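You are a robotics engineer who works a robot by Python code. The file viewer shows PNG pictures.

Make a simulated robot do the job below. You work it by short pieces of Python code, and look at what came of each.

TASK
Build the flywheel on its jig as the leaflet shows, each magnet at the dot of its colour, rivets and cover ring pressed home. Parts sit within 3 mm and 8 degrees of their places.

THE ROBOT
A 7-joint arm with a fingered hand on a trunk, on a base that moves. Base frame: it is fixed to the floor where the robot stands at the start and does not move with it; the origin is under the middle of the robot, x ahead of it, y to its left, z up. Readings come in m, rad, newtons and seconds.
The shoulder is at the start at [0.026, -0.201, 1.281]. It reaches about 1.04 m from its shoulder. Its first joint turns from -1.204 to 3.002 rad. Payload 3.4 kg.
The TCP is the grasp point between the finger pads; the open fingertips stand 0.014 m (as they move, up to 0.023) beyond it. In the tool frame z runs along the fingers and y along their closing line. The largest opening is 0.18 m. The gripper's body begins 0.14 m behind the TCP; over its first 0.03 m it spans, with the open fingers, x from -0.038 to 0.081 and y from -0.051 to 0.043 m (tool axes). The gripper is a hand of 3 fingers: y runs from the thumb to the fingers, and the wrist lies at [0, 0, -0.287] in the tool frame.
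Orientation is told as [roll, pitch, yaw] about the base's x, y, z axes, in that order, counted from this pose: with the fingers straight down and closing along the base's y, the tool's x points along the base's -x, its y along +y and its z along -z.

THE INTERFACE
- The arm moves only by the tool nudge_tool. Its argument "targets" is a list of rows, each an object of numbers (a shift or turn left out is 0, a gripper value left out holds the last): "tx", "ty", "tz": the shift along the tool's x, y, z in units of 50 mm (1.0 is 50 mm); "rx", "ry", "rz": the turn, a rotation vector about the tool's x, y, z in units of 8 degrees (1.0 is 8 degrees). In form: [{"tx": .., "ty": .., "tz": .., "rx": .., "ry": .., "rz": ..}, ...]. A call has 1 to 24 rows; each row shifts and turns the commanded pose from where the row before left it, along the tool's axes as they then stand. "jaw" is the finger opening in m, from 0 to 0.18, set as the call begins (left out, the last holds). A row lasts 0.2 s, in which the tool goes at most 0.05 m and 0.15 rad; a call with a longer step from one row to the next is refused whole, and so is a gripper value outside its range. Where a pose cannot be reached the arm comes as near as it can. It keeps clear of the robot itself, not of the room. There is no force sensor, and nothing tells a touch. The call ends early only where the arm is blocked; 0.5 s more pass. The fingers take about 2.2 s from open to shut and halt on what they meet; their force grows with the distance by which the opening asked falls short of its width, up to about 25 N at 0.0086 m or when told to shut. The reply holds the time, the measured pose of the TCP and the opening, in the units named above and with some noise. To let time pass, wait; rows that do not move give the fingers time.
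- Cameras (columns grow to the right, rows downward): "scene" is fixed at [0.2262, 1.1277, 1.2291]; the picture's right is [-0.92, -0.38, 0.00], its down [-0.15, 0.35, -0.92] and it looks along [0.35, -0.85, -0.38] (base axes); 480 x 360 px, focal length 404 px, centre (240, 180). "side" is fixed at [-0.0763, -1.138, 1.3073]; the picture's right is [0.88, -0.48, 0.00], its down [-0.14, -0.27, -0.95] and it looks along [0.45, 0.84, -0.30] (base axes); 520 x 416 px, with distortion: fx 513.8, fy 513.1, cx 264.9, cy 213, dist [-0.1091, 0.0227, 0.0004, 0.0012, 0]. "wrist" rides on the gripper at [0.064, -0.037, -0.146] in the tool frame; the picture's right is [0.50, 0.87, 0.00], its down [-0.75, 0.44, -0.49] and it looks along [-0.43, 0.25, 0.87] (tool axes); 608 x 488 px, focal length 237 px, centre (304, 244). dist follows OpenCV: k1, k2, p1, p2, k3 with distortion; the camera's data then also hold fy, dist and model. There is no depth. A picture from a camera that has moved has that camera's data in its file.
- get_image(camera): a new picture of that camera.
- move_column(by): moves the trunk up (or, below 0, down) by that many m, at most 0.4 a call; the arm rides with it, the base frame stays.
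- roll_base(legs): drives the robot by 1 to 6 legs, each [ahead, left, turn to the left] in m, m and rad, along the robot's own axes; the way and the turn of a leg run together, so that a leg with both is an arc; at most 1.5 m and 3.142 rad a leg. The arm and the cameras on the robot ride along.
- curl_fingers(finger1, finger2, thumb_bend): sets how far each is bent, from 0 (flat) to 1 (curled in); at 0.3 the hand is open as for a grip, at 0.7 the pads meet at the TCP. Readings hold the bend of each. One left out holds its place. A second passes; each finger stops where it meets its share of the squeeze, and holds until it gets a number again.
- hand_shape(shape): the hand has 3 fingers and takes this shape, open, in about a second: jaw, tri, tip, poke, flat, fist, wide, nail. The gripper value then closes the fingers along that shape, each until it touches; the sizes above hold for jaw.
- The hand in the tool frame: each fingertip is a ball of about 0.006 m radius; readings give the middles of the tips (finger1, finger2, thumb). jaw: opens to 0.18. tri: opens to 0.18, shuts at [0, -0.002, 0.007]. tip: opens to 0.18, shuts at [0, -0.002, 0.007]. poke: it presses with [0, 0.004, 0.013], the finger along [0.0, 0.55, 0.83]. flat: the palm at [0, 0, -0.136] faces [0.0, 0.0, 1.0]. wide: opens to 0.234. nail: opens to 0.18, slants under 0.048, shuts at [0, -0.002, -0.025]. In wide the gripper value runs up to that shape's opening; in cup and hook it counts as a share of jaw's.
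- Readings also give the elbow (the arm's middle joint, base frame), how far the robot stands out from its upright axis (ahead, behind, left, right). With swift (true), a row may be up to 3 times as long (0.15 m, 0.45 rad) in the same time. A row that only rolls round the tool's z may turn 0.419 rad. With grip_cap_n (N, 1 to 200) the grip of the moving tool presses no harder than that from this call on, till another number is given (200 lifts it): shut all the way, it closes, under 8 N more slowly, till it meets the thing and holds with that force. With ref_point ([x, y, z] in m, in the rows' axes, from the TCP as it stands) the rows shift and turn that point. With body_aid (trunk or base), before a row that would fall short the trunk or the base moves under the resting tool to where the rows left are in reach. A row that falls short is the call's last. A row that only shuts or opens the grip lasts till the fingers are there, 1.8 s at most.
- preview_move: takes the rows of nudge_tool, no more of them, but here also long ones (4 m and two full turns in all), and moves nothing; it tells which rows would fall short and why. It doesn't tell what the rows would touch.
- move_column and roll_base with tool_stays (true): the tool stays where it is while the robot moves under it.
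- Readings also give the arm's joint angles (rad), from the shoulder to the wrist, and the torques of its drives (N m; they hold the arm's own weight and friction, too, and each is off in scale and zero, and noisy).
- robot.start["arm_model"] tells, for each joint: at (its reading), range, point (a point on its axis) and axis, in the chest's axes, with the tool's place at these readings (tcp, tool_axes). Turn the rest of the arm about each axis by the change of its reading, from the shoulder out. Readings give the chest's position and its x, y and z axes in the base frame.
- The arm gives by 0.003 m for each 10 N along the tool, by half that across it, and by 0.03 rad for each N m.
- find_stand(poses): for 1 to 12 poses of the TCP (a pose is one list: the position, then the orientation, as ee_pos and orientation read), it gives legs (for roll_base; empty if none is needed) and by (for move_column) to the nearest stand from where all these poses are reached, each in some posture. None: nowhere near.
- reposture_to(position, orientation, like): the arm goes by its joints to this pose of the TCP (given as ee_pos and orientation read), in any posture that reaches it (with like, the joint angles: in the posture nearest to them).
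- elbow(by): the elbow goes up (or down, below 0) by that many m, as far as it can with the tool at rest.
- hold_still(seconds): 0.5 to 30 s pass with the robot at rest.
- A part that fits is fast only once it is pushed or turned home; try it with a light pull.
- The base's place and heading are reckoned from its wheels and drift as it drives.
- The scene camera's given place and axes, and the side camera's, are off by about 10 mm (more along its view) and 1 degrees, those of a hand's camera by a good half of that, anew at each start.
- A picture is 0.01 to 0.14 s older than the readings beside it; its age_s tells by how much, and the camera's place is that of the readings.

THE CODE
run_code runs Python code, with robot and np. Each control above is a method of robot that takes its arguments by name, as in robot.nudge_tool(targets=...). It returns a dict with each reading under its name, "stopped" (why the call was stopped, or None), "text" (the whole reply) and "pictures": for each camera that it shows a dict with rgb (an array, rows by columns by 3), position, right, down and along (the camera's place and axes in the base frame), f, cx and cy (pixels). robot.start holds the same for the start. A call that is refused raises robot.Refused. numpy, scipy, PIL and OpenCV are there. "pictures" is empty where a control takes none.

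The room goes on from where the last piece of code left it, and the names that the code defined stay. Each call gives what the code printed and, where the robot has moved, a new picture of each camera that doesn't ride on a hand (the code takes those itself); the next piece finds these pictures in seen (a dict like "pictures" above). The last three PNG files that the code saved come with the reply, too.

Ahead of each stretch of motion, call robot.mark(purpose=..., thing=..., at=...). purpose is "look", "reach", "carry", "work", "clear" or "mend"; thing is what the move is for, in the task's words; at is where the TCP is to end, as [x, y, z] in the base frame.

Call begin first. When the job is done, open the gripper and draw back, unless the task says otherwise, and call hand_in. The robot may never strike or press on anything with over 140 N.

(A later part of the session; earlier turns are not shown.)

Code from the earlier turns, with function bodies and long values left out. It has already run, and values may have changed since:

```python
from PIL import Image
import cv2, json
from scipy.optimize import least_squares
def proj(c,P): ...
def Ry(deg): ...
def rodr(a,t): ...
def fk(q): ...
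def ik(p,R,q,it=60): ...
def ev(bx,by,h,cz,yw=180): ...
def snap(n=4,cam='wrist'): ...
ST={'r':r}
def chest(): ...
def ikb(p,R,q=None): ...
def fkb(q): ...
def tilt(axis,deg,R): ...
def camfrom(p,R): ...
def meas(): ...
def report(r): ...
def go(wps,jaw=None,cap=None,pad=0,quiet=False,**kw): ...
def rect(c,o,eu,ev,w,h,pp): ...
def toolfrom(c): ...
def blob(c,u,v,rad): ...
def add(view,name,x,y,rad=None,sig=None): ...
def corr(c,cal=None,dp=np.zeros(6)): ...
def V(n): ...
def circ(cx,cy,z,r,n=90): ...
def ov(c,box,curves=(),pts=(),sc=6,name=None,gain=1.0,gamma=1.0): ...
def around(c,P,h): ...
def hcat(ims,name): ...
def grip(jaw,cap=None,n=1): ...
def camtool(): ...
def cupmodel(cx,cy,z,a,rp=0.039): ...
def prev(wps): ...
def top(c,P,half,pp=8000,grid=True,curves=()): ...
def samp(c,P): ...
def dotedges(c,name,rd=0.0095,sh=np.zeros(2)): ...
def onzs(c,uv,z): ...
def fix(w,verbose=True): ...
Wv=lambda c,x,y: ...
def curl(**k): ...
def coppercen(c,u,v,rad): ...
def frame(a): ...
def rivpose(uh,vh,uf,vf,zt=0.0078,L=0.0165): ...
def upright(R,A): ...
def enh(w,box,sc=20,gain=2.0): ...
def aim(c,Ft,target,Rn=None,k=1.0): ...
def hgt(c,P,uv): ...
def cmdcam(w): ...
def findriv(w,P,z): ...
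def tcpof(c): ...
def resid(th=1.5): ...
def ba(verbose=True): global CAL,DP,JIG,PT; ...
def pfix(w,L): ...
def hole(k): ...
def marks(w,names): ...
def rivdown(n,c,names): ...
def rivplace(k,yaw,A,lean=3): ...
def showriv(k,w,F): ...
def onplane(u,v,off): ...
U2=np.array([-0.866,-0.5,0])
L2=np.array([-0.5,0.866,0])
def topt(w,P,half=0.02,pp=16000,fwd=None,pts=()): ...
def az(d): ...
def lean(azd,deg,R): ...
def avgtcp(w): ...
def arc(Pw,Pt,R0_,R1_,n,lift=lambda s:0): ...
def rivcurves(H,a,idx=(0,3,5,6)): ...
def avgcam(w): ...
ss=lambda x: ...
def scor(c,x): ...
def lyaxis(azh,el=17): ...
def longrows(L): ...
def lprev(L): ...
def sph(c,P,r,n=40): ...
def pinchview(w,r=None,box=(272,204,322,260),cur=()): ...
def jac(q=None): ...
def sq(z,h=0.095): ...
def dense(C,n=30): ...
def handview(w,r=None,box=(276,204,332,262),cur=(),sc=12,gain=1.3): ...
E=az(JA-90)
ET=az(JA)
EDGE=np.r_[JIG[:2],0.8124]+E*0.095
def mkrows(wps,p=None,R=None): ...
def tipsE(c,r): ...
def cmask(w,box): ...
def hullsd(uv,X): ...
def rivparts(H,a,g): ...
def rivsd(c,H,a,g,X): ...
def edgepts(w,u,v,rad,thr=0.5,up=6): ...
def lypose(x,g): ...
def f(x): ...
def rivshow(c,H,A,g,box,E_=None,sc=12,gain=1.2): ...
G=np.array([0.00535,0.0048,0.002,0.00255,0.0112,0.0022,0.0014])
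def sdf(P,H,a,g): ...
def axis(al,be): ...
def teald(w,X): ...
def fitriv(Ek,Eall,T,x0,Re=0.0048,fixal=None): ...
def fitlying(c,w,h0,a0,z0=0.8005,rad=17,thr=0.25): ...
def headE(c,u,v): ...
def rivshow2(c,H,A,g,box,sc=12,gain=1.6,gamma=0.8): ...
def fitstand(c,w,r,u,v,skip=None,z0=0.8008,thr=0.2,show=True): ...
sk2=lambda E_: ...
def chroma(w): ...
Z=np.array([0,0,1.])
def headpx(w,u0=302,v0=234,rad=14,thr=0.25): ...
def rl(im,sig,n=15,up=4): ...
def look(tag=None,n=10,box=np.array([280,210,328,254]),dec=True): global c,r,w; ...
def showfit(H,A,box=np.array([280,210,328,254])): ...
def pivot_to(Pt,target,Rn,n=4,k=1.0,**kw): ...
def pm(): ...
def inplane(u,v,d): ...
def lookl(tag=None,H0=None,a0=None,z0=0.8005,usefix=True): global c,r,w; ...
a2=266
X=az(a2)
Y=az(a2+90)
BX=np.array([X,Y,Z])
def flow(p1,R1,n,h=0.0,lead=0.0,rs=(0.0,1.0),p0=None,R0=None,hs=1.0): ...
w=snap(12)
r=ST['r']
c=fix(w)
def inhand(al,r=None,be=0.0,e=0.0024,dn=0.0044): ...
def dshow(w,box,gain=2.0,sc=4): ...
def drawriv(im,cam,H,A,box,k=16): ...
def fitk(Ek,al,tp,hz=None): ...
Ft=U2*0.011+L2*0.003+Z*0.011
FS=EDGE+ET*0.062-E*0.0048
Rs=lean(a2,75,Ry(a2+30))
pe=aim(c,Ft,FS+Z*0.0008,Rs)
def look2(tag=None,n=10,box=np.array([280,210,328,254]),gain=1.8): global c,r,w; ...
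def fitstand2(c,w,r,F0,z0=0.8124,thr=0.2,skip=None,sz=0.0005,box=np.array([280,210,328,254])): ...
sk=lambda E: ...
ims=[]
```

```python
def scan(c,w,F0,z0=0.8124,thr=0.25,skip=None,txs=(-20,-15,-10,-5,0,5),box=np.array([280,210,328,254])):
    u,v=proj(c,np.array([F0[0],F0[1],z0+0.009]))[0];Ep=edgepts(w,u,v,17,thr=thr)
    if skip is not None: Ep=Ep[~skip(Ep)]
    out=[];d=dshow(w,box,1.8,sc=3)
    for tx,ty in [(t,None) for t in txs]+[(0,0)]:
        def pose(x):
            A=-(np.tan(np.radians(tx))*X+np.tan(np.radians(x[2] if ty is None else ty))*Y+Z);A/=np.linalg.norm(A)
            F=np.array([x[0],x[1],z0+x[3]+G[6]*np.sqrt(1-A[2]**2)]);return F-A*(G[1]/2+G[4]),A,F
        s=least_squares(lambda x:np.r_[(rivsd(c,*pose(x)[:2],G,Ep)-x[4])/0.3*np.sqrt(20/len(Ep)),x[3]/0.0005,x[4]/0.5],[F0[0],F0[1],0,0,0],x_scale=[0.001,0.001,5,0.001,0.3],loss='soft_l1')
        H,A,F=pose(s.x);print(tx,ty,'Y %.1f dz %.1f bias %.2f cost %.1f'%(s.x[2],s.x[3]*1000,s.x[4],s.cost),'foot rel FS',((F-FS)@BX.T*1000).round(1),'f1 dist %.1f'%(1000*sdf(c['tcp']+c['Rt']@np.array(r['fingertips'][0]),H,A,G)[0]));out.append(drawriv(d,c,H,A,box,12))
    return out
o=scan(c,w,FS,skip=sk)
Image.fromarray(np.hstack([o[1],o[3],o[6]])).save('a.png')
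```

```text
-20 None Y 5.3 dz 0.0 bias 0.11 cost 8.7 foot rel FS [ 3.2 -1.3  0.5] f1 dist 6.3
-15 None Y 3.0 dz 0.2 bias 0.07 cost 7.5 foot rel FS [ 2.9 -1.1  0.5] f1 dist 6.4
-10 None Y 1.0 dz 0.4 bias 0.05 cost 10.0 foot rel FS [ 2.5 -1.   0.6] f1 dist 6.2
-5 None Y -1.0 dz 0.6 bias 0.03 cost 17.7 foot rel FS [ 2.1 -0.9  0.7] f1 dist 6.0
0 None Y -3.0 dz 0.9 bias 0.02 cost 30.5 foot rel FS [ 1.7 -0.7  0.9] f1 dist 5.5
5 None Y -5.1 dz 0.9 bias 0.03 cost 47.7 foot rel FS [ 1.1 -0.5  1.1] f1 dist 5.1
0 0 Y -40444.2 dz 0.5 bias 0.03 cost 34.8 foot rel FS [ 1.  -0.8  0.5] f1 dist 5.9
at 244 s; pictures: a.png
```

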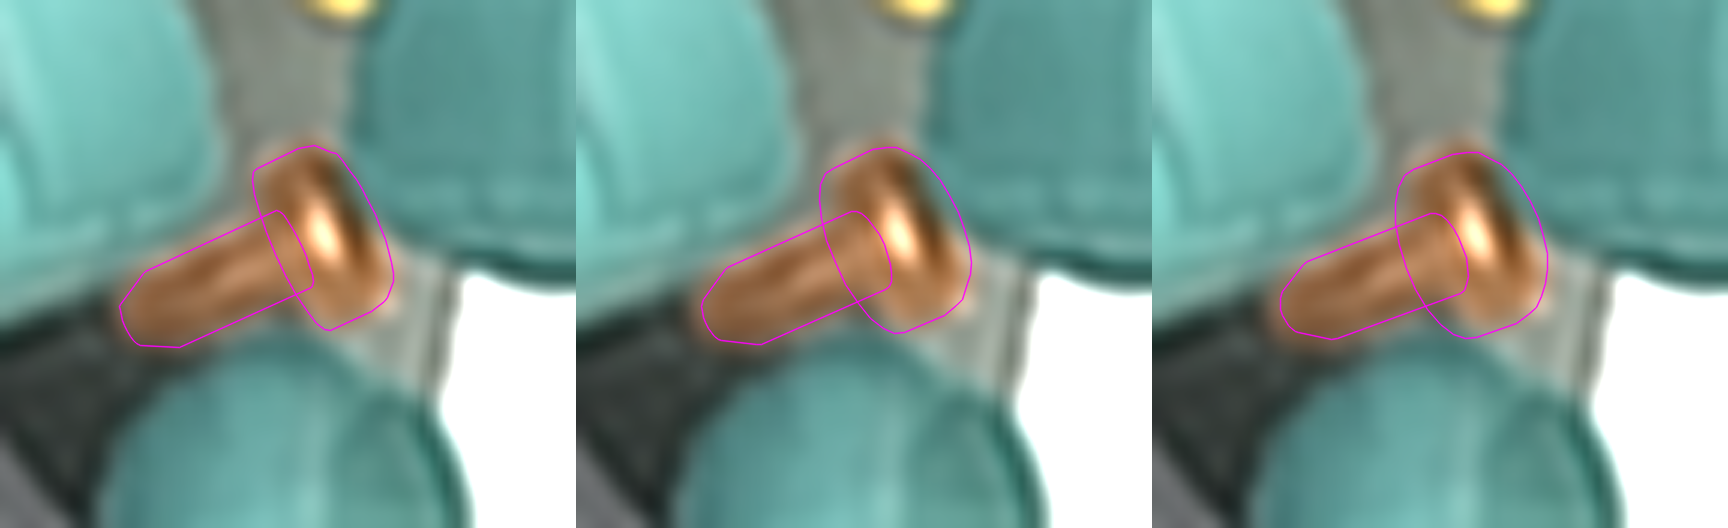

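```python
robot.mark(purpose='mend',thing='rivet',at=(ST['p']+X*0.003).tolist())
curl(finger1=0.71)
look2(100,n=12)
sk=lambda E:((E[:,0]-306)-(E[:,1]-222)*0.75>-1.8)&(E[:,1]<233)&(E[:,0]>305.5)
H,A,F,im=fitstand2(c,w,r,FS,thr=0.25,skip=sk);Image.fromarray(im).save('a.png')
```

```text
t 245.2 pos [0.6181 0.0149 0.8269] err mm [-0.7 -3.3  0.5] rot err deg [-0.05  0.1  -0.08] w 0.0033 q [-0.02  1.42 -1.56  1.26  0.75  1.43  1.14] stopped None
tips [[0.0077, 0.0038, 0.0067], [-0.0109, 0.0059, 0.0059], [0.0, -0.0119, 0.0068]] [0.69, 0.67, 0.67]
tcp [0.6186 0.0172 0.8268] meas [0.6181, 0.0149, 0.8269] tips rel FS [[-0.5, -3.0, 20.9], [4.2, 8.0, 6.5], [3.2, -12.8, 6.9]] foot [0.5 0.5 0.9] tq [-0.39, 20.25, 0.54, -0.44, 0.05, -0.09, 0.0] [[0.0077, 0.0038, 0.0067], [-0.0109, 0.0059, 0.0059], [0.0, -0.0119, 0.0068]]
thr 0.25 tilt X -24.3+-3.0, Y 9.4+-1.8, dz -0.3, bias -0.25 cost 31.4 foot [0.6195 0.0208 0.8127] edge dist 0.4
   tips rel foot [[-5.1, -1.1, 20.6], [-0.4, 9.9, 6.3], [-1.4, -10.9, 6.6]] dist [[4.7, 9.8], [5.5, 6.7], [9.1, 9.3]]
at 245 s; pictures: scene, side, a.png
```

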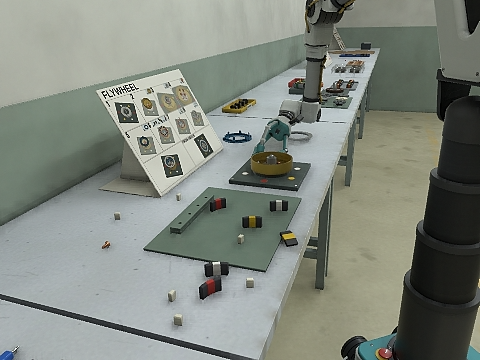

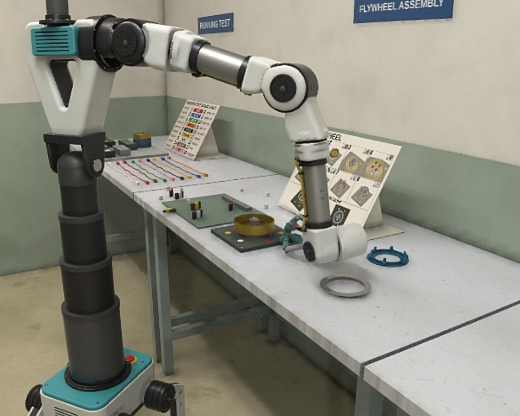

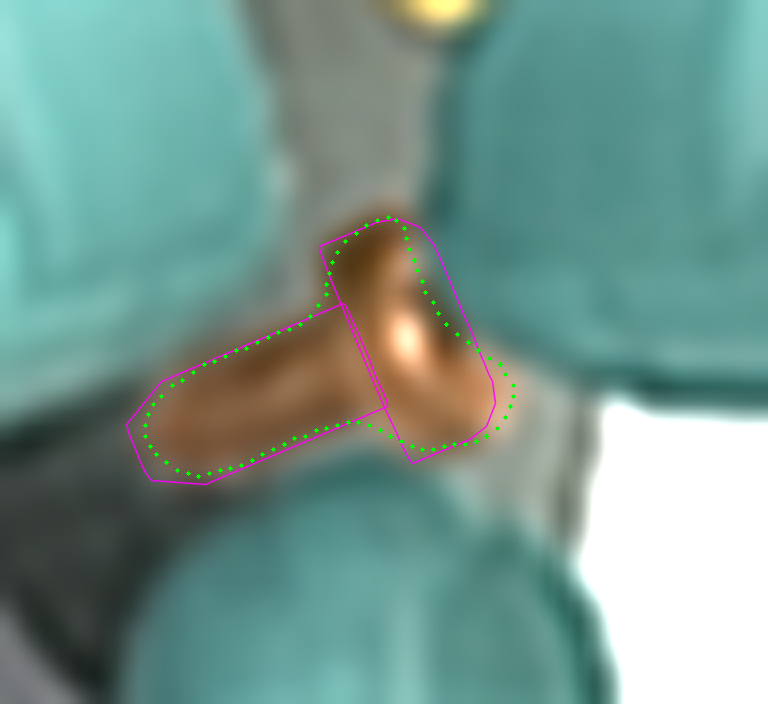

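```python
sk=lambda E:(E[:,0]>304.6)&(E[:,1]<232.8)
H,A,F,im=fitstand2(c,w,r,FS,thr=0.25,skip=sk);o=scan(c,w,FS,skip=sk);Image.fromarray(im).save('a.png')
```

```text
thr 0.25 tilt X -12.4+-2.1, Y 4.2+-1.2, dz 0.1, bias -0.09 cost 6.0 foot [0.6202 0.0225 0.8128] edge dist 2.0
   tips rel foot [[-3.4, -1.8, 20.5], [1.3, 9.3, 6.1], [0.3, -11.6, 6.4]] dist [[4.5, 9.4], [6.2, 6.7], [8.9, 9.5]]
-20 None Y 7.6 dz -0.0 bias -0.03 cost 10.2 foot rel FS [ 3.5 -1.5  0.5] f1 dist 4.3
-15 None Y 5.1 dz 0.0 bias -0.07 cost 6.7 foot rel FS [ 3.1 -1.3  0.4] f1 dist 4.5
-10 None Y 3.3 dz 0.2 bias -0.11 cost 6.7 foot rel FS [ 2.8 -1.2  0.5] f1 dist 4.6
-5 None Y 1.4 dz 0.5 bias -0.13 cost 12.1 foot rel FS [ 2.4 -1.1  0.6] f1 dist 4.4
0 None Y -0.5 dz 0.7 bias -0.15 cost 23.8 foot rel FS [ 1.8 -0.9  0.7] f1 dist 4.2
5 None Y -2.2 dz 0.7 bias -0.15 cost 40.5 foot rel FS [ 1.2 -0.7  0.8] f1 dist 4.0
0 0 Y -34222.0 dz 0.7 bias -0.15 cost 23.9 foot rel FS [ 1.8 -0.9  0.7] f1 dist 4.3
at 245 s; pictures: a.png
```

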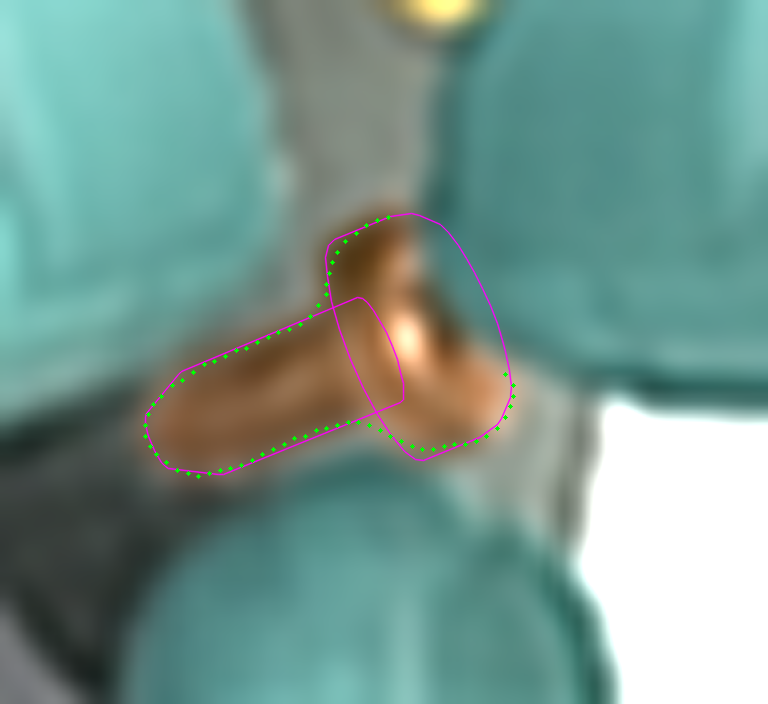

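```python
go([(ST['p']+X*0.0028-Y*0.0009,None,0.0007)])
look2(101,n=12)
def skcap(w):
    im=w['rgb']
    def f(E):
        c0=E.mean(0);out=[]
        for q in E:
            d=q-c0;d/=np.linalg.norm(d);p=im[int(q[1]+d[1]*2.2),int(q[0]+d[0]*2.2)];out.append(p[1]-p[0]>0.16*p[1] and q[0]>c0[0]+1.5 and q[1]<c0[1]+1.5)
        return np.array(out)
    return f
H,A,F,im=fitstand2(c,w,r,FS,thr=0.25,skip=skcap(w));Image.fromarray(im).save('a.png')
```

```text
t 246.8 pos [0.6162 0.0124 0.8262] err mm [-1.5 -3.  -0.2] rot err deg [-0.02  0.08 -0.18] w 0.0029 q [-0.03  1.42 -1.57  1.25  0.75  1.44  1.13] stopped None
tcp [0.6176 0.0145 0.8264] meas [0.6162, 0.0124, 0.8262] tips rel FS [[2.4, -3.9, 20.6], [7.3, 8.0, 5.2], [6.1, -12.8, 6.0]] foot [ 3.3 -0.4  0.5] tq [-0.81, 21.48, 0.59, -0.58, 0.08, 0.03, -0.05] [[0.0077, 0.0038, 0.0067], [-0.0122, 0.0061, 0.0059], [-0.0009, -0.0114, 0.0069]]
thr 0.25 tilt X -2.9+-1.7, Y 0.8+-1.1, dz 0.0, bias -0.37 cost 12.0 foot [0.6204 0.0221 0.8125] edge dist 1.7
   tips rel foot [[-0.9, -2.8, 20.5], [4.1, 9.1, 5.1], [2.8, -11.7, 5.9]] dist [[4.5, 9.3], [7.7, 7.5], [8.8, 9.6]]
at 247 s; pictures: scene, side, a.png
```

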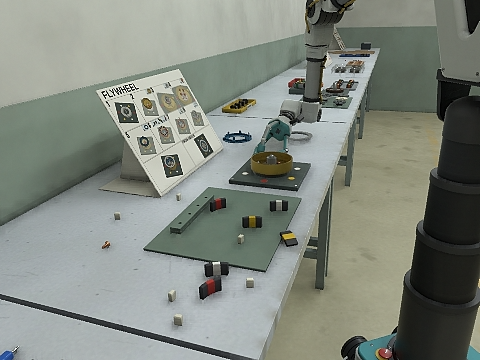

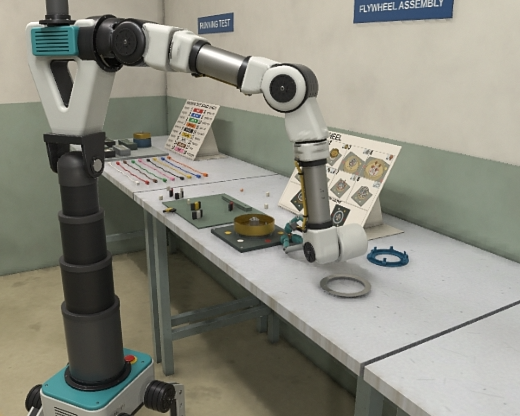

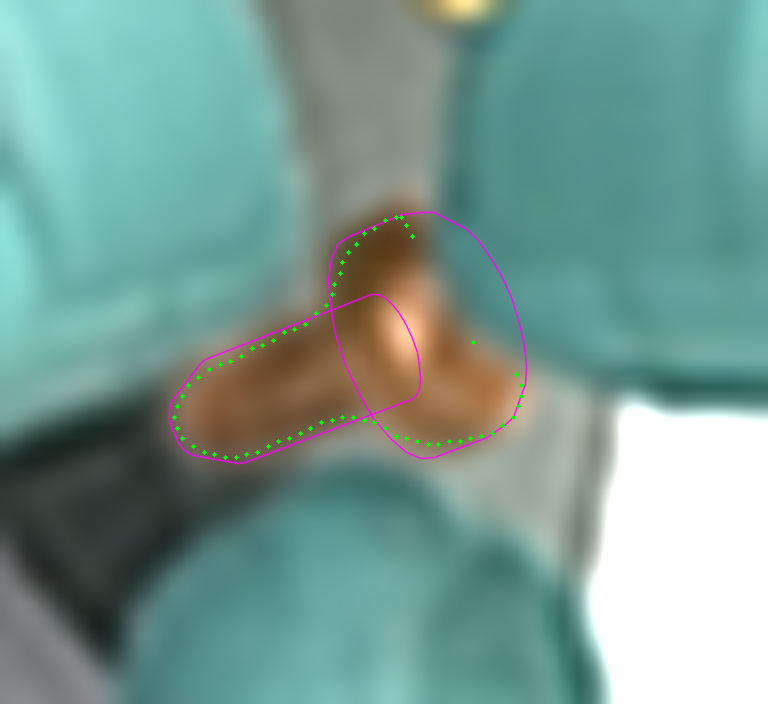

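```python
go([(ST['p']+X*0.0009,None,0.0005)])
look2(102,n=12)
H,A,F,im=fitstand2(c,w,r,FS,thr=0.22,skip=skcap(w));Image.fromarray(im).save('a.png')
tx=np.degrees(np.arctan2(-A@X,-A[2]));ty=np.degrees(np.arctan2(-A@Y,-A[2]))
if -2<tx<4 and abs(ty)<3:
    curl(finger1=0.645)
    look2(103,n=12)
    H,A,F,im2=fitstand2(c,w,r,FS,thr=0.25);Image.fromarray(np.hstack([im,im2])).save('a.png')
```

```text
t 247.3 pos [0.6161 0.0123 0.8262] err mm [-1.5 -2.2 -0.2] rot err deg [-0.02  0.08 -0.18] w 0.0029 q [-0.03  1.42 -1.57  1.26  0.75  1.44  1.13] stopped None
tcp [0.6175 0.0144 0.8265] meas [0.6161, 0.0123, 0.8262] tips rel FS [[2.4, -4.0, 20.6], [7.4, 7.9, 5.3], [6.1, -12.9, 6.0]] foot [ 3.4 -0.5  0.6] tq [-1.28, 20.99, 0.62, -0.2, 0.07, 0.15, -0.09] [[0.0077, 0.0038, 0.0067], [-0.0122, 0.0061, 0.0059], [-0.0009, -0.0114, 0.0069]]
thr 0.22 tilt X -3.4+-1.7, Y 1.7+-1.1, dz 0.0, bias -0.18 cost 12.6 foot [0.6201 0.0217 0.8125] edge dist 1.3
   tips rel foot [[-1.2, -2.7, 20.5], [3.7, 9.2, 5.2], [2.5, -11.6, 6.0]] dist [[4.5, 9.3], [7.5, 7.4], [8.8, 9.5]]
at 247 s; pictures: scene, side, a.png
```

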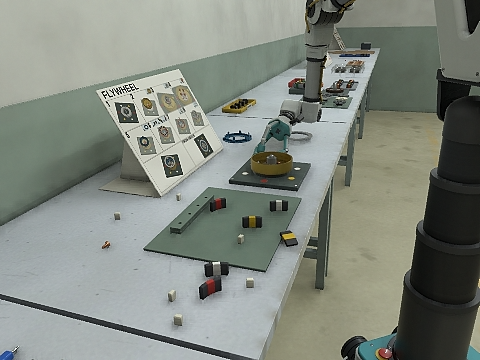

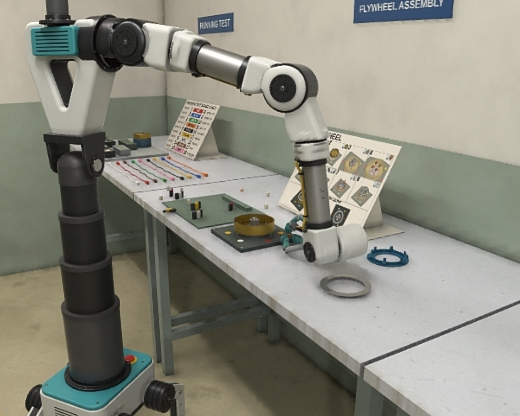

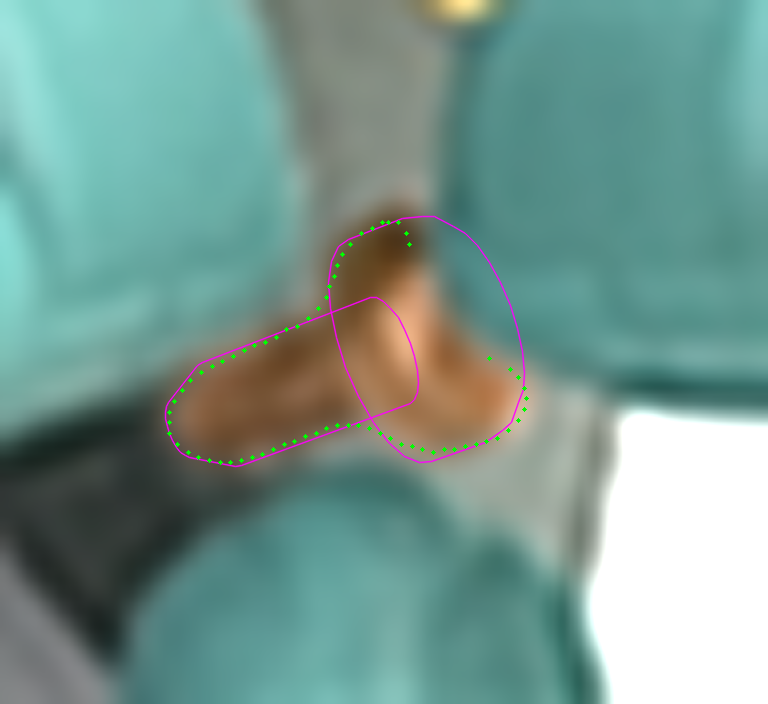

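```python
w=snap(30)
sk=lambda E:(E[:,0]>304.6)&(E[:,1]<233.9)
for ww,cc in [(w101,c101),(w102,c102),(w,fix(w))]:
    for thr in (0.17,0.25):
        H,A,F,im=fitstand2(cc,ww,r,FS,thr=thr,skip=sk)
c=cc;Image.fromarray(im).save('a.png')
# calibration of the same fit on the freely lying rivet of w94 is not possible; use w99/w100 for the trend
for ww,cc,rr in [(w100,c100,r100)]:
    for thr in (0.17,0.25): fitstand2(cc,ww,rr,FS,thr=thr,skip=sk)
```

```text
fix {'dR0': 48, 'dYf': 27, 'dYn': 17, 'dWn': 48} dp [ 0.1 -0.   0.1  0.9  0.8  1.3] rd 0.0089 rms 0.23 tcp [0.6175 0.0144 0.8265]
thr 0.17 tilt X -4.3+-1.7, Y 1.0+-1.1, dz 0.1, bias 0.15 cost 7.0 foot [0.6203 0.0218 0.8127] edge dist 1.4
   tips rel foot [[-1.2, -2.7, 20.3], [3.8, 9.2, 5.0], [2.5, -11.6, 5.7]] dist [[4.3, 9.1], [7.9, 7.4], [8.9, 9.6]]
thr 0.25 tilt X -2.5+-1.6, Y 0.6+-1.1, dz 0.1, bias -0.32 cost 6.6 foot [0.6204 0.0222 0.8126] edge dist 1.8
   tips rel foot [[-0.8, -2.8, 20.4], [4.2, 9.0, 5.1], [2.9, -11.7, 5.8]] dist [[4.4, 9.2], [7.8, 7.5], [8.9, 9.7]]
thr 0.17 tilt X -4.3+-1.7, Y 1.3+-1.1, dz 0.2, bias 0.23 cost 6.9 foot [0.6202 0.0217 0.8127] edge dist 1.2
   tips rel foot [[-1.3, -2.8, 20.3], [3.7, 9.1, 5.0], [2.4, -11.7, 5.8]] dist [[4.3, 9.1], [7.8, 7.3], [9.0, 9.6]]
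thr 0.25 tilt X -3.0+-1.7, Y 1.1+-1.1, dz 0.1, bias -0.25 cost 6.4 foot [0.6203 0.022  0.8125] edge dist 1.6
   tips rel foot [[-0.9, -2.9, 20.5], [4.0, 9.0, 5.1], [2.8, -11.7, 5.9]] dist [[4.4, 9.3], [7.6, 7.4], [8.9, 9.7]]
thr 0.17 tilt X -4.4+-1.7, Y 1.4+-1.1, dz 0.2, bias 0.23 cost 7.1 foot [0.6203 0.0217 0.8127] edge dist 1.3
   tips rel foot [[-1.2, -2.8, 20.4], [3.8, 9.1, 5.0], [2.5, -11.7, 5.8]] dist [[4.3, 9.2], [7.7, 7.3], [9.0, 9.6]]
thr 0.25 tilt X -3.5+-1.7, Y 1.1+-1.1, dz 0.1, bias -0.24 cost 6.8 foot [0.6204 0.022  0.8126] edge dist 1.5
   tips rel foot [[-0.9, -2.9, 20.5], [4.0, 9.0, 5.1], [2.8, -11.8, 5.9]] dist [[4.4, 9.3], [7.6, 7.4], [9.0, 9.7]]
thr 0.17 tilt X -13.1+-2.2, Y 4.2+-1.3, dz 0.3, bias 0.38 cost 9.3 foot [0.6201 0.0221 0.813 ] edge dist 1.7
   tips rel foot [[-3.8, -1.7, 20.3], [0.9, 9.4, 6.0], [-0.1, -11.5, 6.3]] dist [[4.5, 9.3], [6.3, 6.7], [8.8, 9.4]]
thr 0.25 tilt X -12.3+-2.1, Y 4.1+-1.2, dz 0.1, bias -0.08 cost 6.0 foot [0.6203 0.0225 0.8128] edge dist 2.0
   tips rel foot [[-3.4, -1.8, 20.5], [1.3, 9.3, 6.1], [0.3, -11.6, 6.4]] dist [[4.5, 9.4], [6.2, 6.7], [8.9, 9.5]]
at 247 s; pictures: a.png
```

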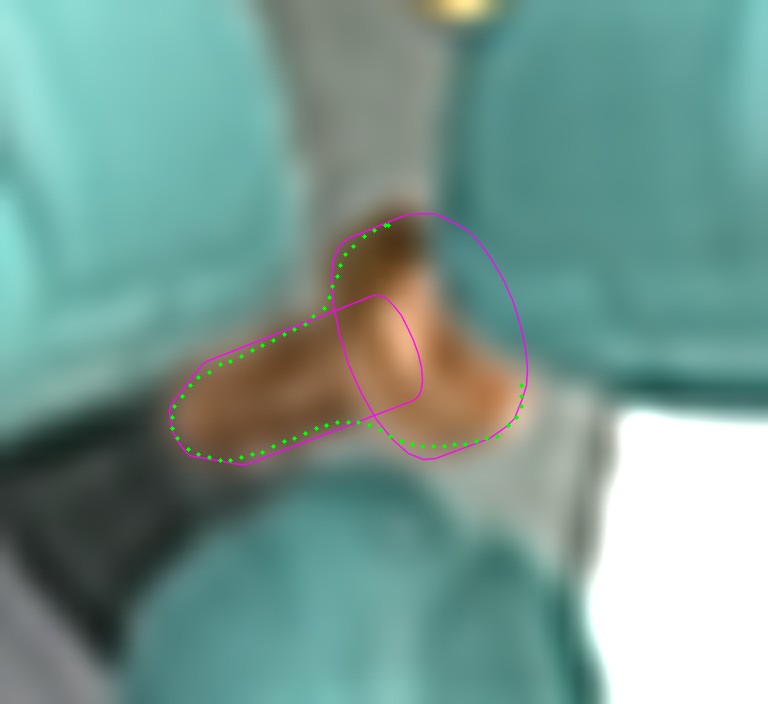

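```python
go([(ST['p']+X*0.0006,None,0.0006)])
look2(103,n=16)
sk=lambda E:(E[:,0]>304.6)&(E[:,1]<233.9)
H,A,F,im=fitstand2(c,w,r,FS,thr=0.21,skip=sk);Image.fromarray(im).save('a.png')
tx=np.degrees(np.arctan2(-A@X,-A[2]));ty=np.degrees(np.arctan2(-A@Y,-A[2]))
if -1.5<tx<4 and abs(ty)<3:
    curl(finger1=0.645)
    look2(104,n=12)
    H,A,F,im2=fitstand2(c,w,r,FS,thr=0.22);Image.fromarray(np.hstack([im,im2])).save('a.png')
```

```text
t 248.1 pos [0.6171 0.0119 0.8263] err mm [-0.5 -2.  -0.1] rot err deg [-0.02  0.08 -0.18] w 0.0029 q [-0.03  1.42 -1.57  1.25  0.75  1.44  1.14] stopped None
tcp [0.6172 0.0132 0.8263] meas [0.6171, 0.0119, 0.8263] tips rel FS [[3.6, -4.1, 20.5], [8.6, 7.7, 5.1], [7.3, -13.1, 5.9]] foot [ 4.6 -0.6  0.4] tq [-0.57, 20.6, 1.16, -0.67, 0.18, 0.21, -0.02] [[0.0077, 0.0038, 0.0067], [-0.0122, 0.0061, 0.0059], [-0.0009, -0.0114, 0.0069]]
thr 0.21 tilt X 0.3+-1.6, Y 0.7+-1.1, dz 0.1, bias -0.00 cost 7.5 foot [0.6205 0.0223 0.8125] edge dist 1.9
   tips rel foot [[0.6, -3.2, 20.3], [5.6, 8.7, 4.9], [4.3, -12.1, 5.7]] dist [[4.3, 9.1], [7.8, 7.7], [9.4, 10.4]]
t 249.5 pos [0.6173 0.012  0.8259] err mm [-0.3 -1.9 -0.5] rot err deg [-0.16  0.16  0.06] w 0.0112 q [-0.03  1.42 -1.57  1.25  0.75  1.44  1.13] stopped None
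tips [[0.0161, 0.01, 0.0067], [-0.0122, 0.0061, 0.0059], [-0.0009, -0.0114, 0.0069]] [0.64, 0.67, 0.68]
tcp [0.6175 0.0131 0.826 ] meas [0.6173, 0.012, 0.8259] tips rel FS [[1.1, -2.7, 30.1], [8.7, 8.0, 4.7], [7.5, -12.8, 5.5]] foot [ 4.7 -0.4  0.1] tq [-0.1, 22.2, 1.58, -0.3, 0.17, 0.9, -0.03] [[0.0161, 0.01, 0.0067], [-0.0122, 0.0061, 0.0059], [-0.0009, -0.0114, 0.0069]]
thr 0.22 tilt X -2.6+-1.8, Y 0.6+-1.2, dz 0.4, bias 0.31 cost 15.8 foot [0.6211 0.0229 0.8128] edge dist 2.4
   tips rel foot [[-1.4, -2.2, 29.7], [6.3, 8.4, 4.3], [5.0, -12.4, 5.1]] dist [[13.7, 18.5], [8.8, 8.0], [10.4, 10.9]]
at 249 s; pictures: scene, side, a.png
```

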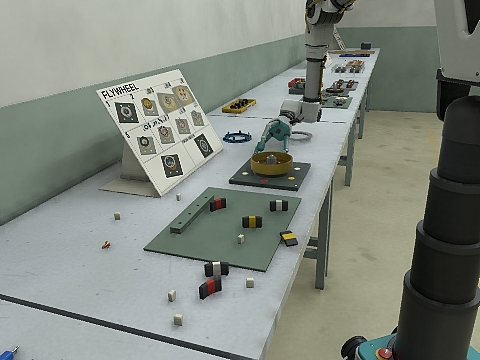

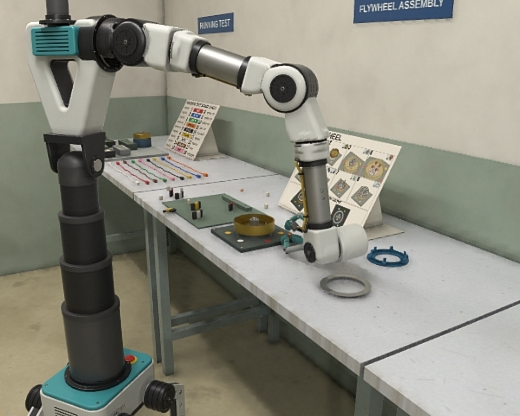

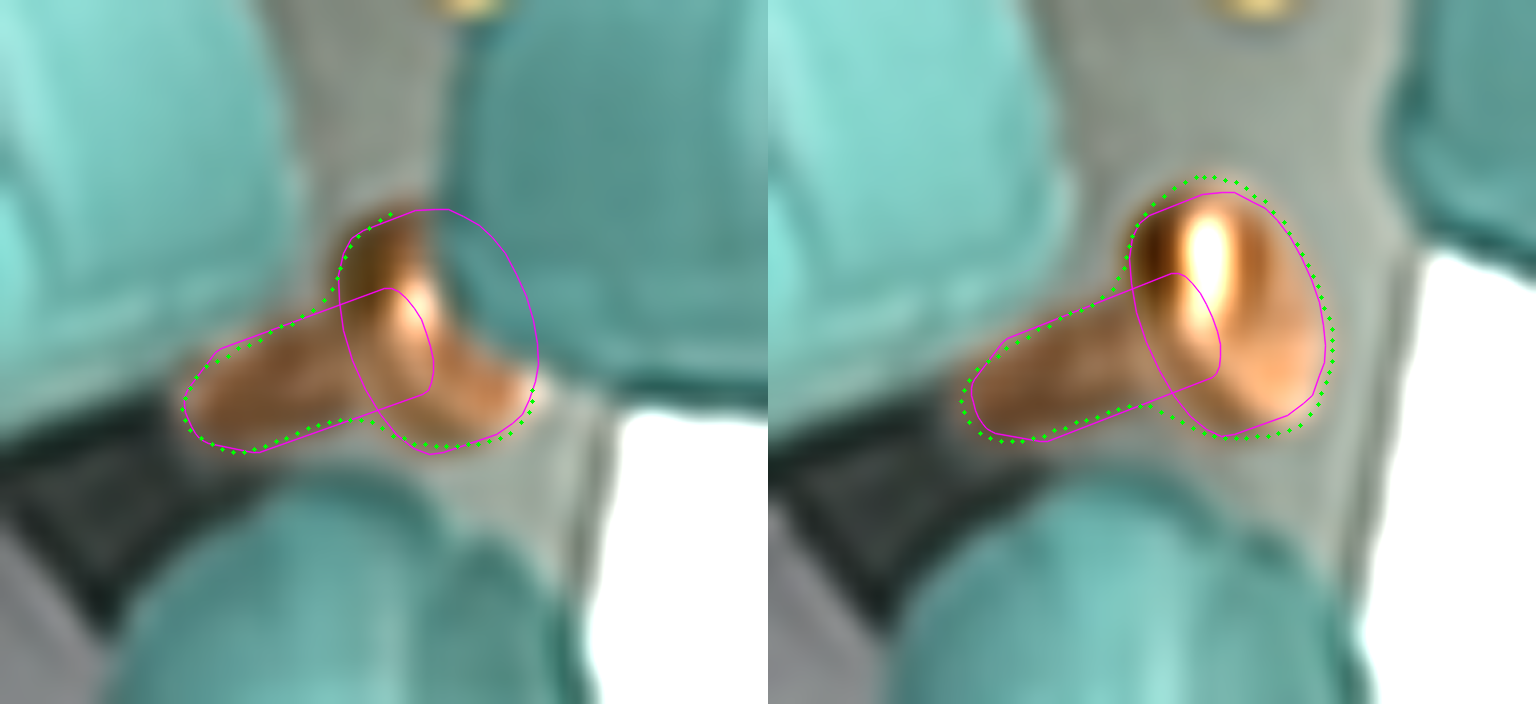

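```python
FB=np.array([0.6209,0.0226,0.8124])
Rv=Ry(257);p0=ST['p'].copy();pa=p0+X*0.012+Z*0.001;pb=p0+X*0.016+Z*0.022
off=c['tcp']-ST['p'];print(off)
pe=FB+Z*0.0175
W1=[(p0+X*0.004,None,0.004),(pa,None,0.008),(pb,lean(a2,72,Ry(a2+30)),0.012)]
W2=flow(pe+Z*0.022,Rv,14,h=0.004,p0=pb,R0=W1[-1][1])+[(pe+Z*0.012,None),(pe+Z*0.004,None),(pe,None)]
print(prev(W1+W2)[:120])
robot.mark(purpose='reach',thing='rivet',at=pe.tolist())
go(W1,quiet=True);go(W2,jaw=0.032,cap=4)
def lookstand(tag,F,z0=0.8124,usefix=True):
    global w,c,r
    w=snap(8);r=ST['r'];c=fix(w) if usefix else avgcam(w)
    u,v=proj(c,np.array([F[0],F[1],z0+0.011]))[0];Ep=edgepts(w,u,v,16,thr=0.25)
    s=least_squares(lambda x:np.r_[(rivsd(c,np.array([x[0],x[1],z0+0.0136]),-Z,G,Ep)-x[2])/0.3,x[2]/0.3],[F[0],F[1],0],x_scale=[0.001,0.001,0.3],loss='soft_l1')
    F=np.array([s.x[0],s.x[1],z0]);TT=np.array([c['tcp']+c['Rt']@t for t in np.array(r['fingertips'])])
    print('foot',F,'rms %.2f'%(0.3*np.sqrt(np.mean(s.fun**2))),'tcp rel',((c['tcp']-F)*1000).round(1),'tips centre rel',((TT.mean(0)-F)*1000).round(1),'tip h',((TT[:,2]-z0)*1000).round(1),r['fingertips'],r['joint torques'])
    box=np.array([u-40,v-32,u+40,v+32]).astype(int);Image.fromarray(drawriv(dshow(w,box,1.5,3),c,F+Z*0.0136,-Z,box,12)).save('a.png')
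    globals()['w%s'%tag]=w;globals()['c%s'%tag]=c;globals()['r%s'%tag]=r
    return F,TT
FB,TT=lookstand(105,FB)
```

```text
[-0.0001 -0.0008 -0.0005]
every row is in reach
fingertips at the last pose, as now bent (base frame): [[0.634, 0.034, 0.822], [0.624, 0.008, 0.82
t 255.4 pos [0.6198 0.0207 0.8307] err mm [-1.1 -1.9  0.8] rot err deg [ 0.15 -0.09  0.1 ] w 0.0322 q [ 0.51  1.76 -1.38  2.23  1.09 -0.8   1.61] stopped None
fix {'dR0': 32, 'dYf': 42} dp [-0.3  0.1  0.7 -0.1  0.6  0.4] rd 0.0088 rms 0.20 tcp [0.621  0.022  0.8298]
foot [0.6211 0.0224 0.8124] rms 0.43 tcp rel [-0.1 -0.4 17.4] tips centre rel [ 0.2 -0.3 10.2] tip h [10.5  9.8 10.2] [[0.0191, 0.0116, 0.0069], [-0.0185, 0.0114, 0.0076], [0.0, -0.0222, 0.0072]] [3.33, 15.56, 6.55, 3.08, -0.77, 0.17, -0.09]
at 255 s; pictures: scene, side, a.png
```

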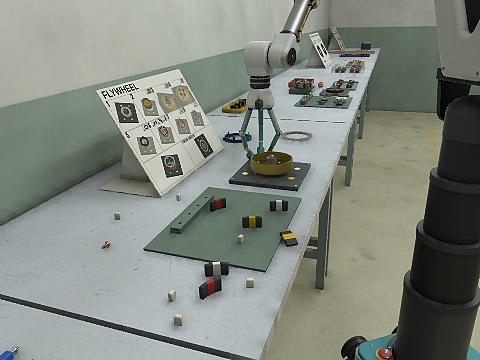

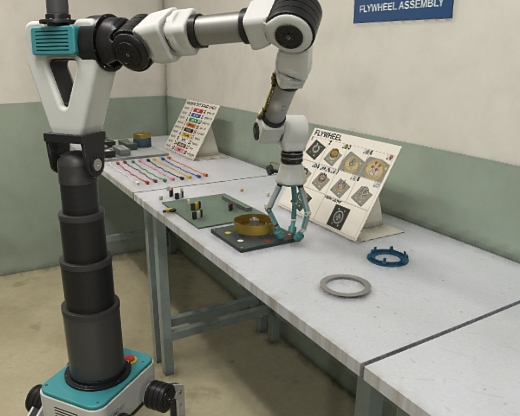

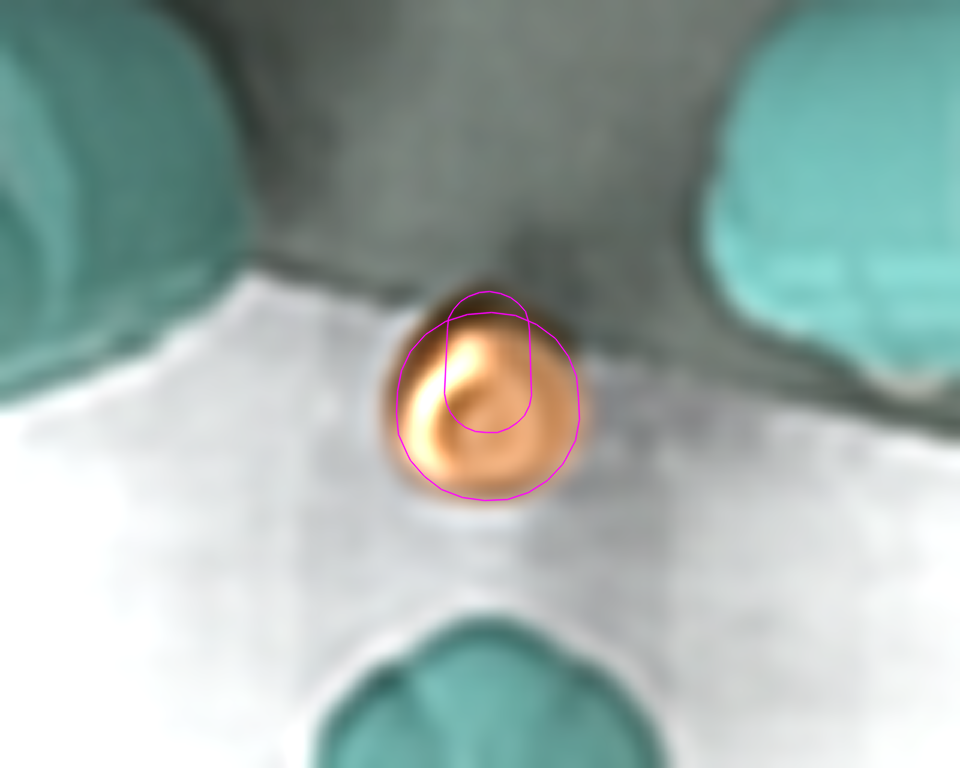

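```python
go([(ST['p']+[-0.0001,0.0002,-0.0033],None,0.0012)])
FB,TT=lookstand(106,FB)
if np.linalg.norm((TT.mean(0)-FB)[:2])<0.0011 and 0.0062<TT[:,2].mean()-0.8124<0.0074:
    grip(0.0,3)
    w=snap(12);r=ST['r'];c=fix(w);w107,c107,r107=w,c,r
    box=np.array([280,214,328,258]);d=dshow(w,box,1.6);Image.fromarray(np.hstack([d,drawriv(d,c,FB+Z*0.0136,-Z,box)])).save('b.png')
```

```text
t 256.2 pos [0.6197 0.0211 0.827 ] err mm [-1.1 -1.7  0.4] rot err deg [ 0.15 -0.09  0.1 ] w 0.0322 q [ 0.5   1.76 -1.38  2.22  1.08 -0.8   1.61] stopped None
fix {'dR0': 31, 'dYf': 42} dp [-0.7  0.2  0.3  0.1  0.8 -0. ] rd 0.0088 rms 0.20 tcp [0.6201 0.022  0.8261]
foot [0.6211 0.0224 0.8124] rms 0.44 tcp rel [-1.  -0.4 13.7] tips centre rel [-0.7 -0.2  6.5] tip h [6.9 6.1 6.5] [[0.0191, 0.0116, 0.0069], [-0.0185, 0.0114, 0.0076], [0.0, -0.0222, 0.0072]] [3.4, 15.5, 6.28, 3.3, -0.71, 0.17, -0.08]
t 258.0 pos [0.6197 0.021  0.8269] err mm [-1.1 -1.8  0.3] rot err deg [ 0.15 -0.09  0.1 ] w 0.0028 q [ 0.5   1.76 -1.38  2.22  1.08 -0.8   1.61] stopped None
tips [[0.0047, 0.003, 0.0072], [-0.0085, 0.0055, 0.0072], [0.0, -0.0053, 0.0077]] [0.7, 0.68, 0.71]
fix {'dR0': 31, 'dYf': 41} dp [-0.7  0.2  0.3  0.   0.8 -0. ] rd 0.0088 rms 0.20 tcp [0.6201 0.0219 0.8261]
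at 258 s; pictures: scene, side, a.png, b.png
```

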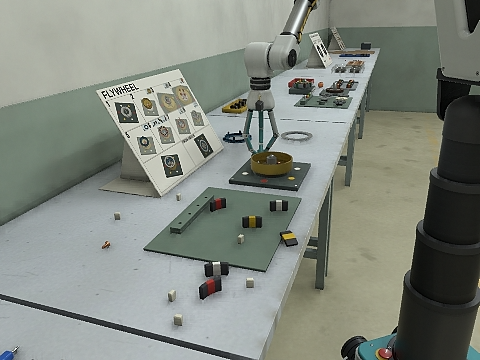

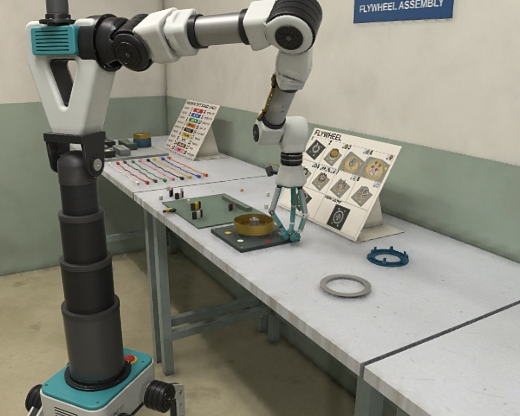

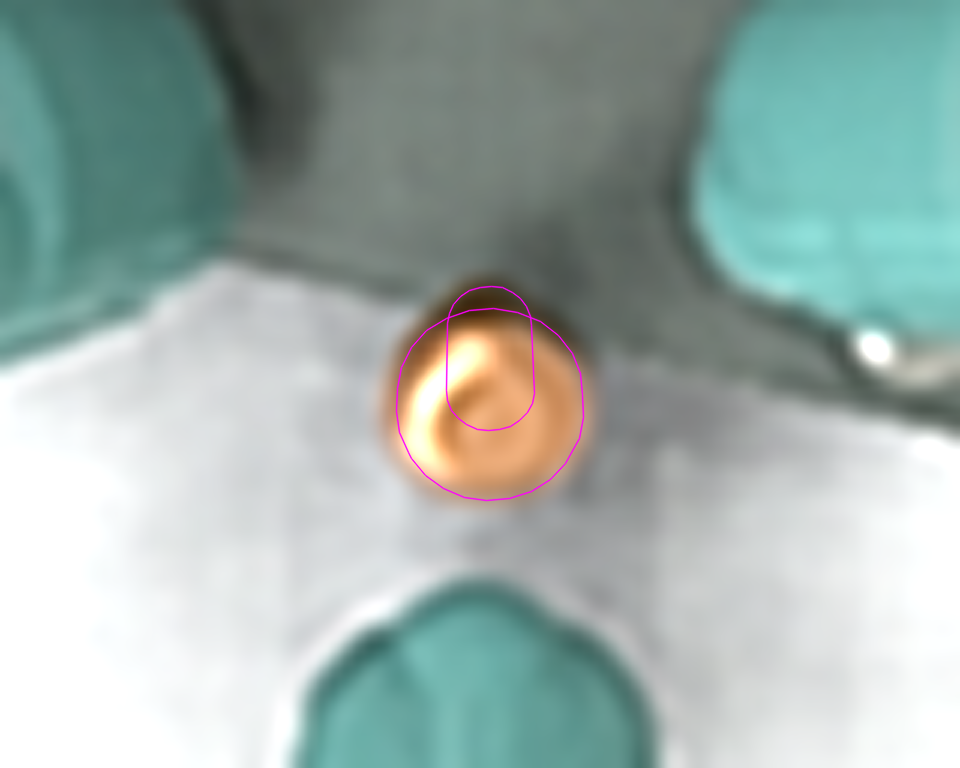

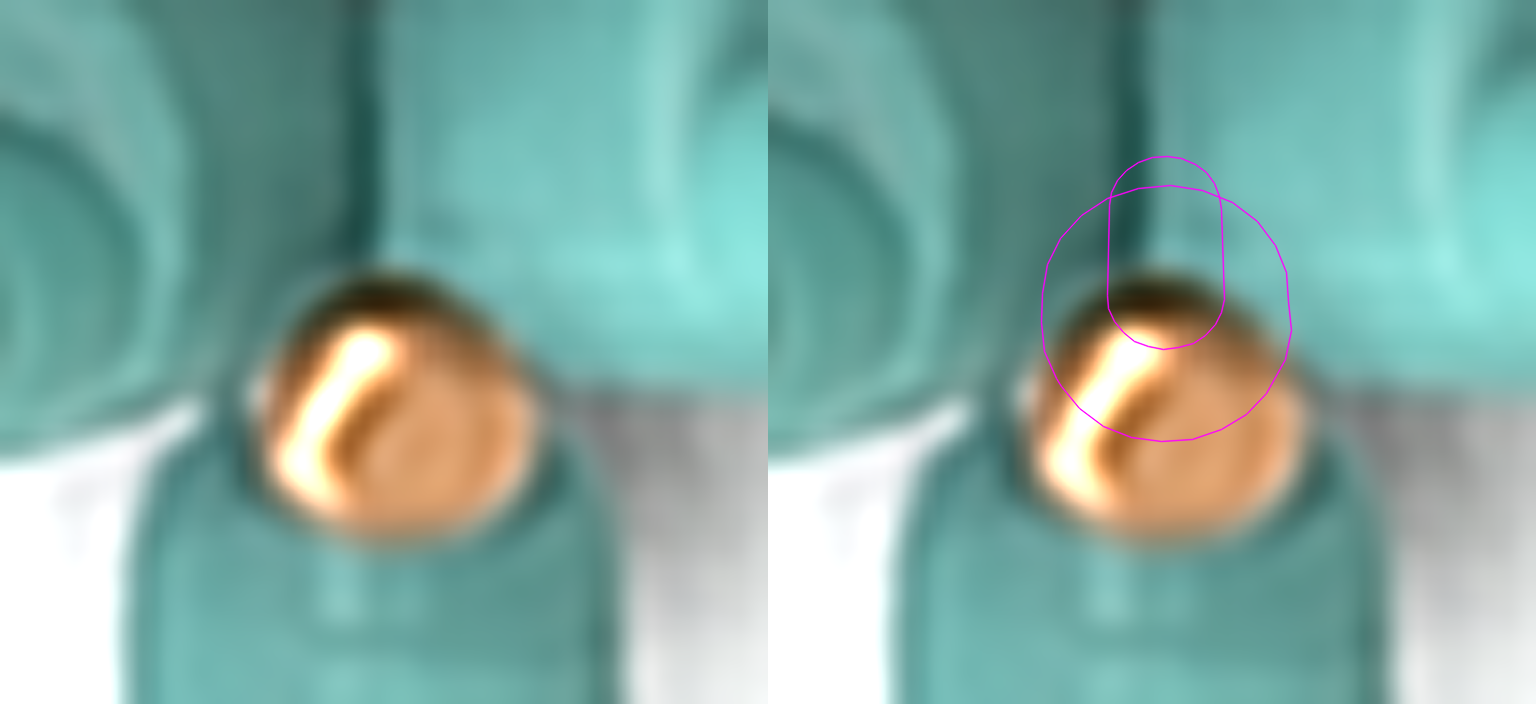

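```python
ct=camtool()
def circum(tp):
    s=least_squares(lambda x:np.linalg.norm(tp[:,:2]-x[:2],axis=1)-x[2],[0,0,0.007],x_scale=0.001);return s.x
def headtool(w,z,u=304,v=236,thr=0.22,A=Z):
    Ep=edgepts(w,u,v,15,thr=thr)
    s=least_squares(lambda x:np.r_[(rivsd(ct,np.array([x[0],x[1],z]),A,G*np.array([1,1,1,1,0.4,1,1]),Ep)-x[2])/0.3,x[2]/0.4],[0,0,0],x_scale=[0.001,0.001,0.3],loss='soft_l1')
    return np.array([s.x[0],s.x[1],z]),s.x[2],0.3*np.sqrt(np.mean(s.fun**2))
tp=np.array(r['fingertips']);cc_=circum(tp);print('circum',cc_*1000)
for z in (0.001,0.0,-0.001): print(headtool(w,z))
print('standing check',headtool(w106,0.0001),c106['Rt'].T@(FB+Z*0.0136-c106['tcp']))
```

```text
circum [-2.412   1.5466  7.259 ]
(array([-0.0044,  0.0036,  0.001 ]), np.float64(0.2546734643456836), np.float64(0.6261480564818388))
(array([-0.0039,  0.0033,  0.    ]), np.float64(0.20220570993688747), np.float64(0.6262400468404882))
(array([-0.0035,  0.003 , -0.001 ]), np.float64(0.14920513619947554), np.float64(0.6263448822133717))
standing check (array([0.0008, 0.0007, 0.0001]), np.float64(0.8045277410515997), np.float64(0.30690745998660807)) [0.0006 0.0009 0.0001]
at 258 s; pictures: none, as the robot has not moved
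```

```python
robot.mark(purpose='carry',thing='rivet',at=(hole(0)+Z*0.0135).tolist())
go([(ST['p']+Z*0.004,None,0.002),(ST['p']+Z*0.005-E*0.005,None,0.003)])
curl(finger1=0.688,thumb_bend=0.701)
def hang(tag):
    global w,c,r
    w=snap(12);r=ST['r'];c=fix(w);globals()['w%s'%tag]=w;globals()['c%s'%tag]=c;globals()['r%s'%tag]=r
    tp=np.array(r['fingertips']);cc_=circum(tp);zu=tp[:,2].mean()-np.sqrt(max(0.006**2-max(cc_[2]-G[0],0)**2,0));Hh,b,rms=headtool(w,zu-G[1]/2)
    print('circum',(cc_*1000).round(1),'head',(Hh*1000).round(1),'bias %.2f rms %.2f'%(b,rms),'tips',r['fingertips'],'tq',r['joint torques'])
    box=np.array([280,214,328,258]);d=dshow(w,box,1.6);Image.fromarray(np.hstack([d,drawriv(d,ct,np.array([cc_[0],cc_[1],Hh[2]]),Z,box)])).save('a.png')
    return Hh,cc_
Hh,cc_=hang(108)
```

```text
t 259.2 pos [0.6203 0.0258 0.8324] err mm [-0.3 -2.   0.8] rot err deg [ 0.13 -0.21  0.1 ] w 0.0019 q [ 0.51  1.76 -1.37  2.24  1.09 -0.81  1.61] stopped None
t 260.6 pos [0.6205 0.0262 0.8321] err mm [-0.1 -1.6  0.5] rot err deg [ 0.15 -0.09  0.1 ] w 0.0002 q [ 0.51  1.76 -1.37  2.23  1.09 -0.81  1.61] stopped None
tips [[0.0089, 0.0045, 0.0071], [-0.0062, 0.0044, 0.0066], [0.0002, -0.0069, 0.0073]] [0.68, 0.7, 0.7]
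fix {'dR0': 30, 'dYf': 40, 'dWf': 16} dp [-0.4  1.2 -0.4  1.3  0.4  0.2] rd 0.0088 rms 0.20 tcp [0.6209 0.0268 0.8308]
circum [1.4 1.2 8.2] head [ 1.6  1.8 -0.7] bias 0.62 rms 0.53 tips [[0.0089, 0.0045, 0.0071], [-0.0062, 0.0044, 0.0066], [0.0002, -0.0069, 0.0073]] tq [3.88, 15.55, 6.74, 3.26, -0.69, 0.09, -0.05]
at 261 s; pictures: scene, side, a.png
```

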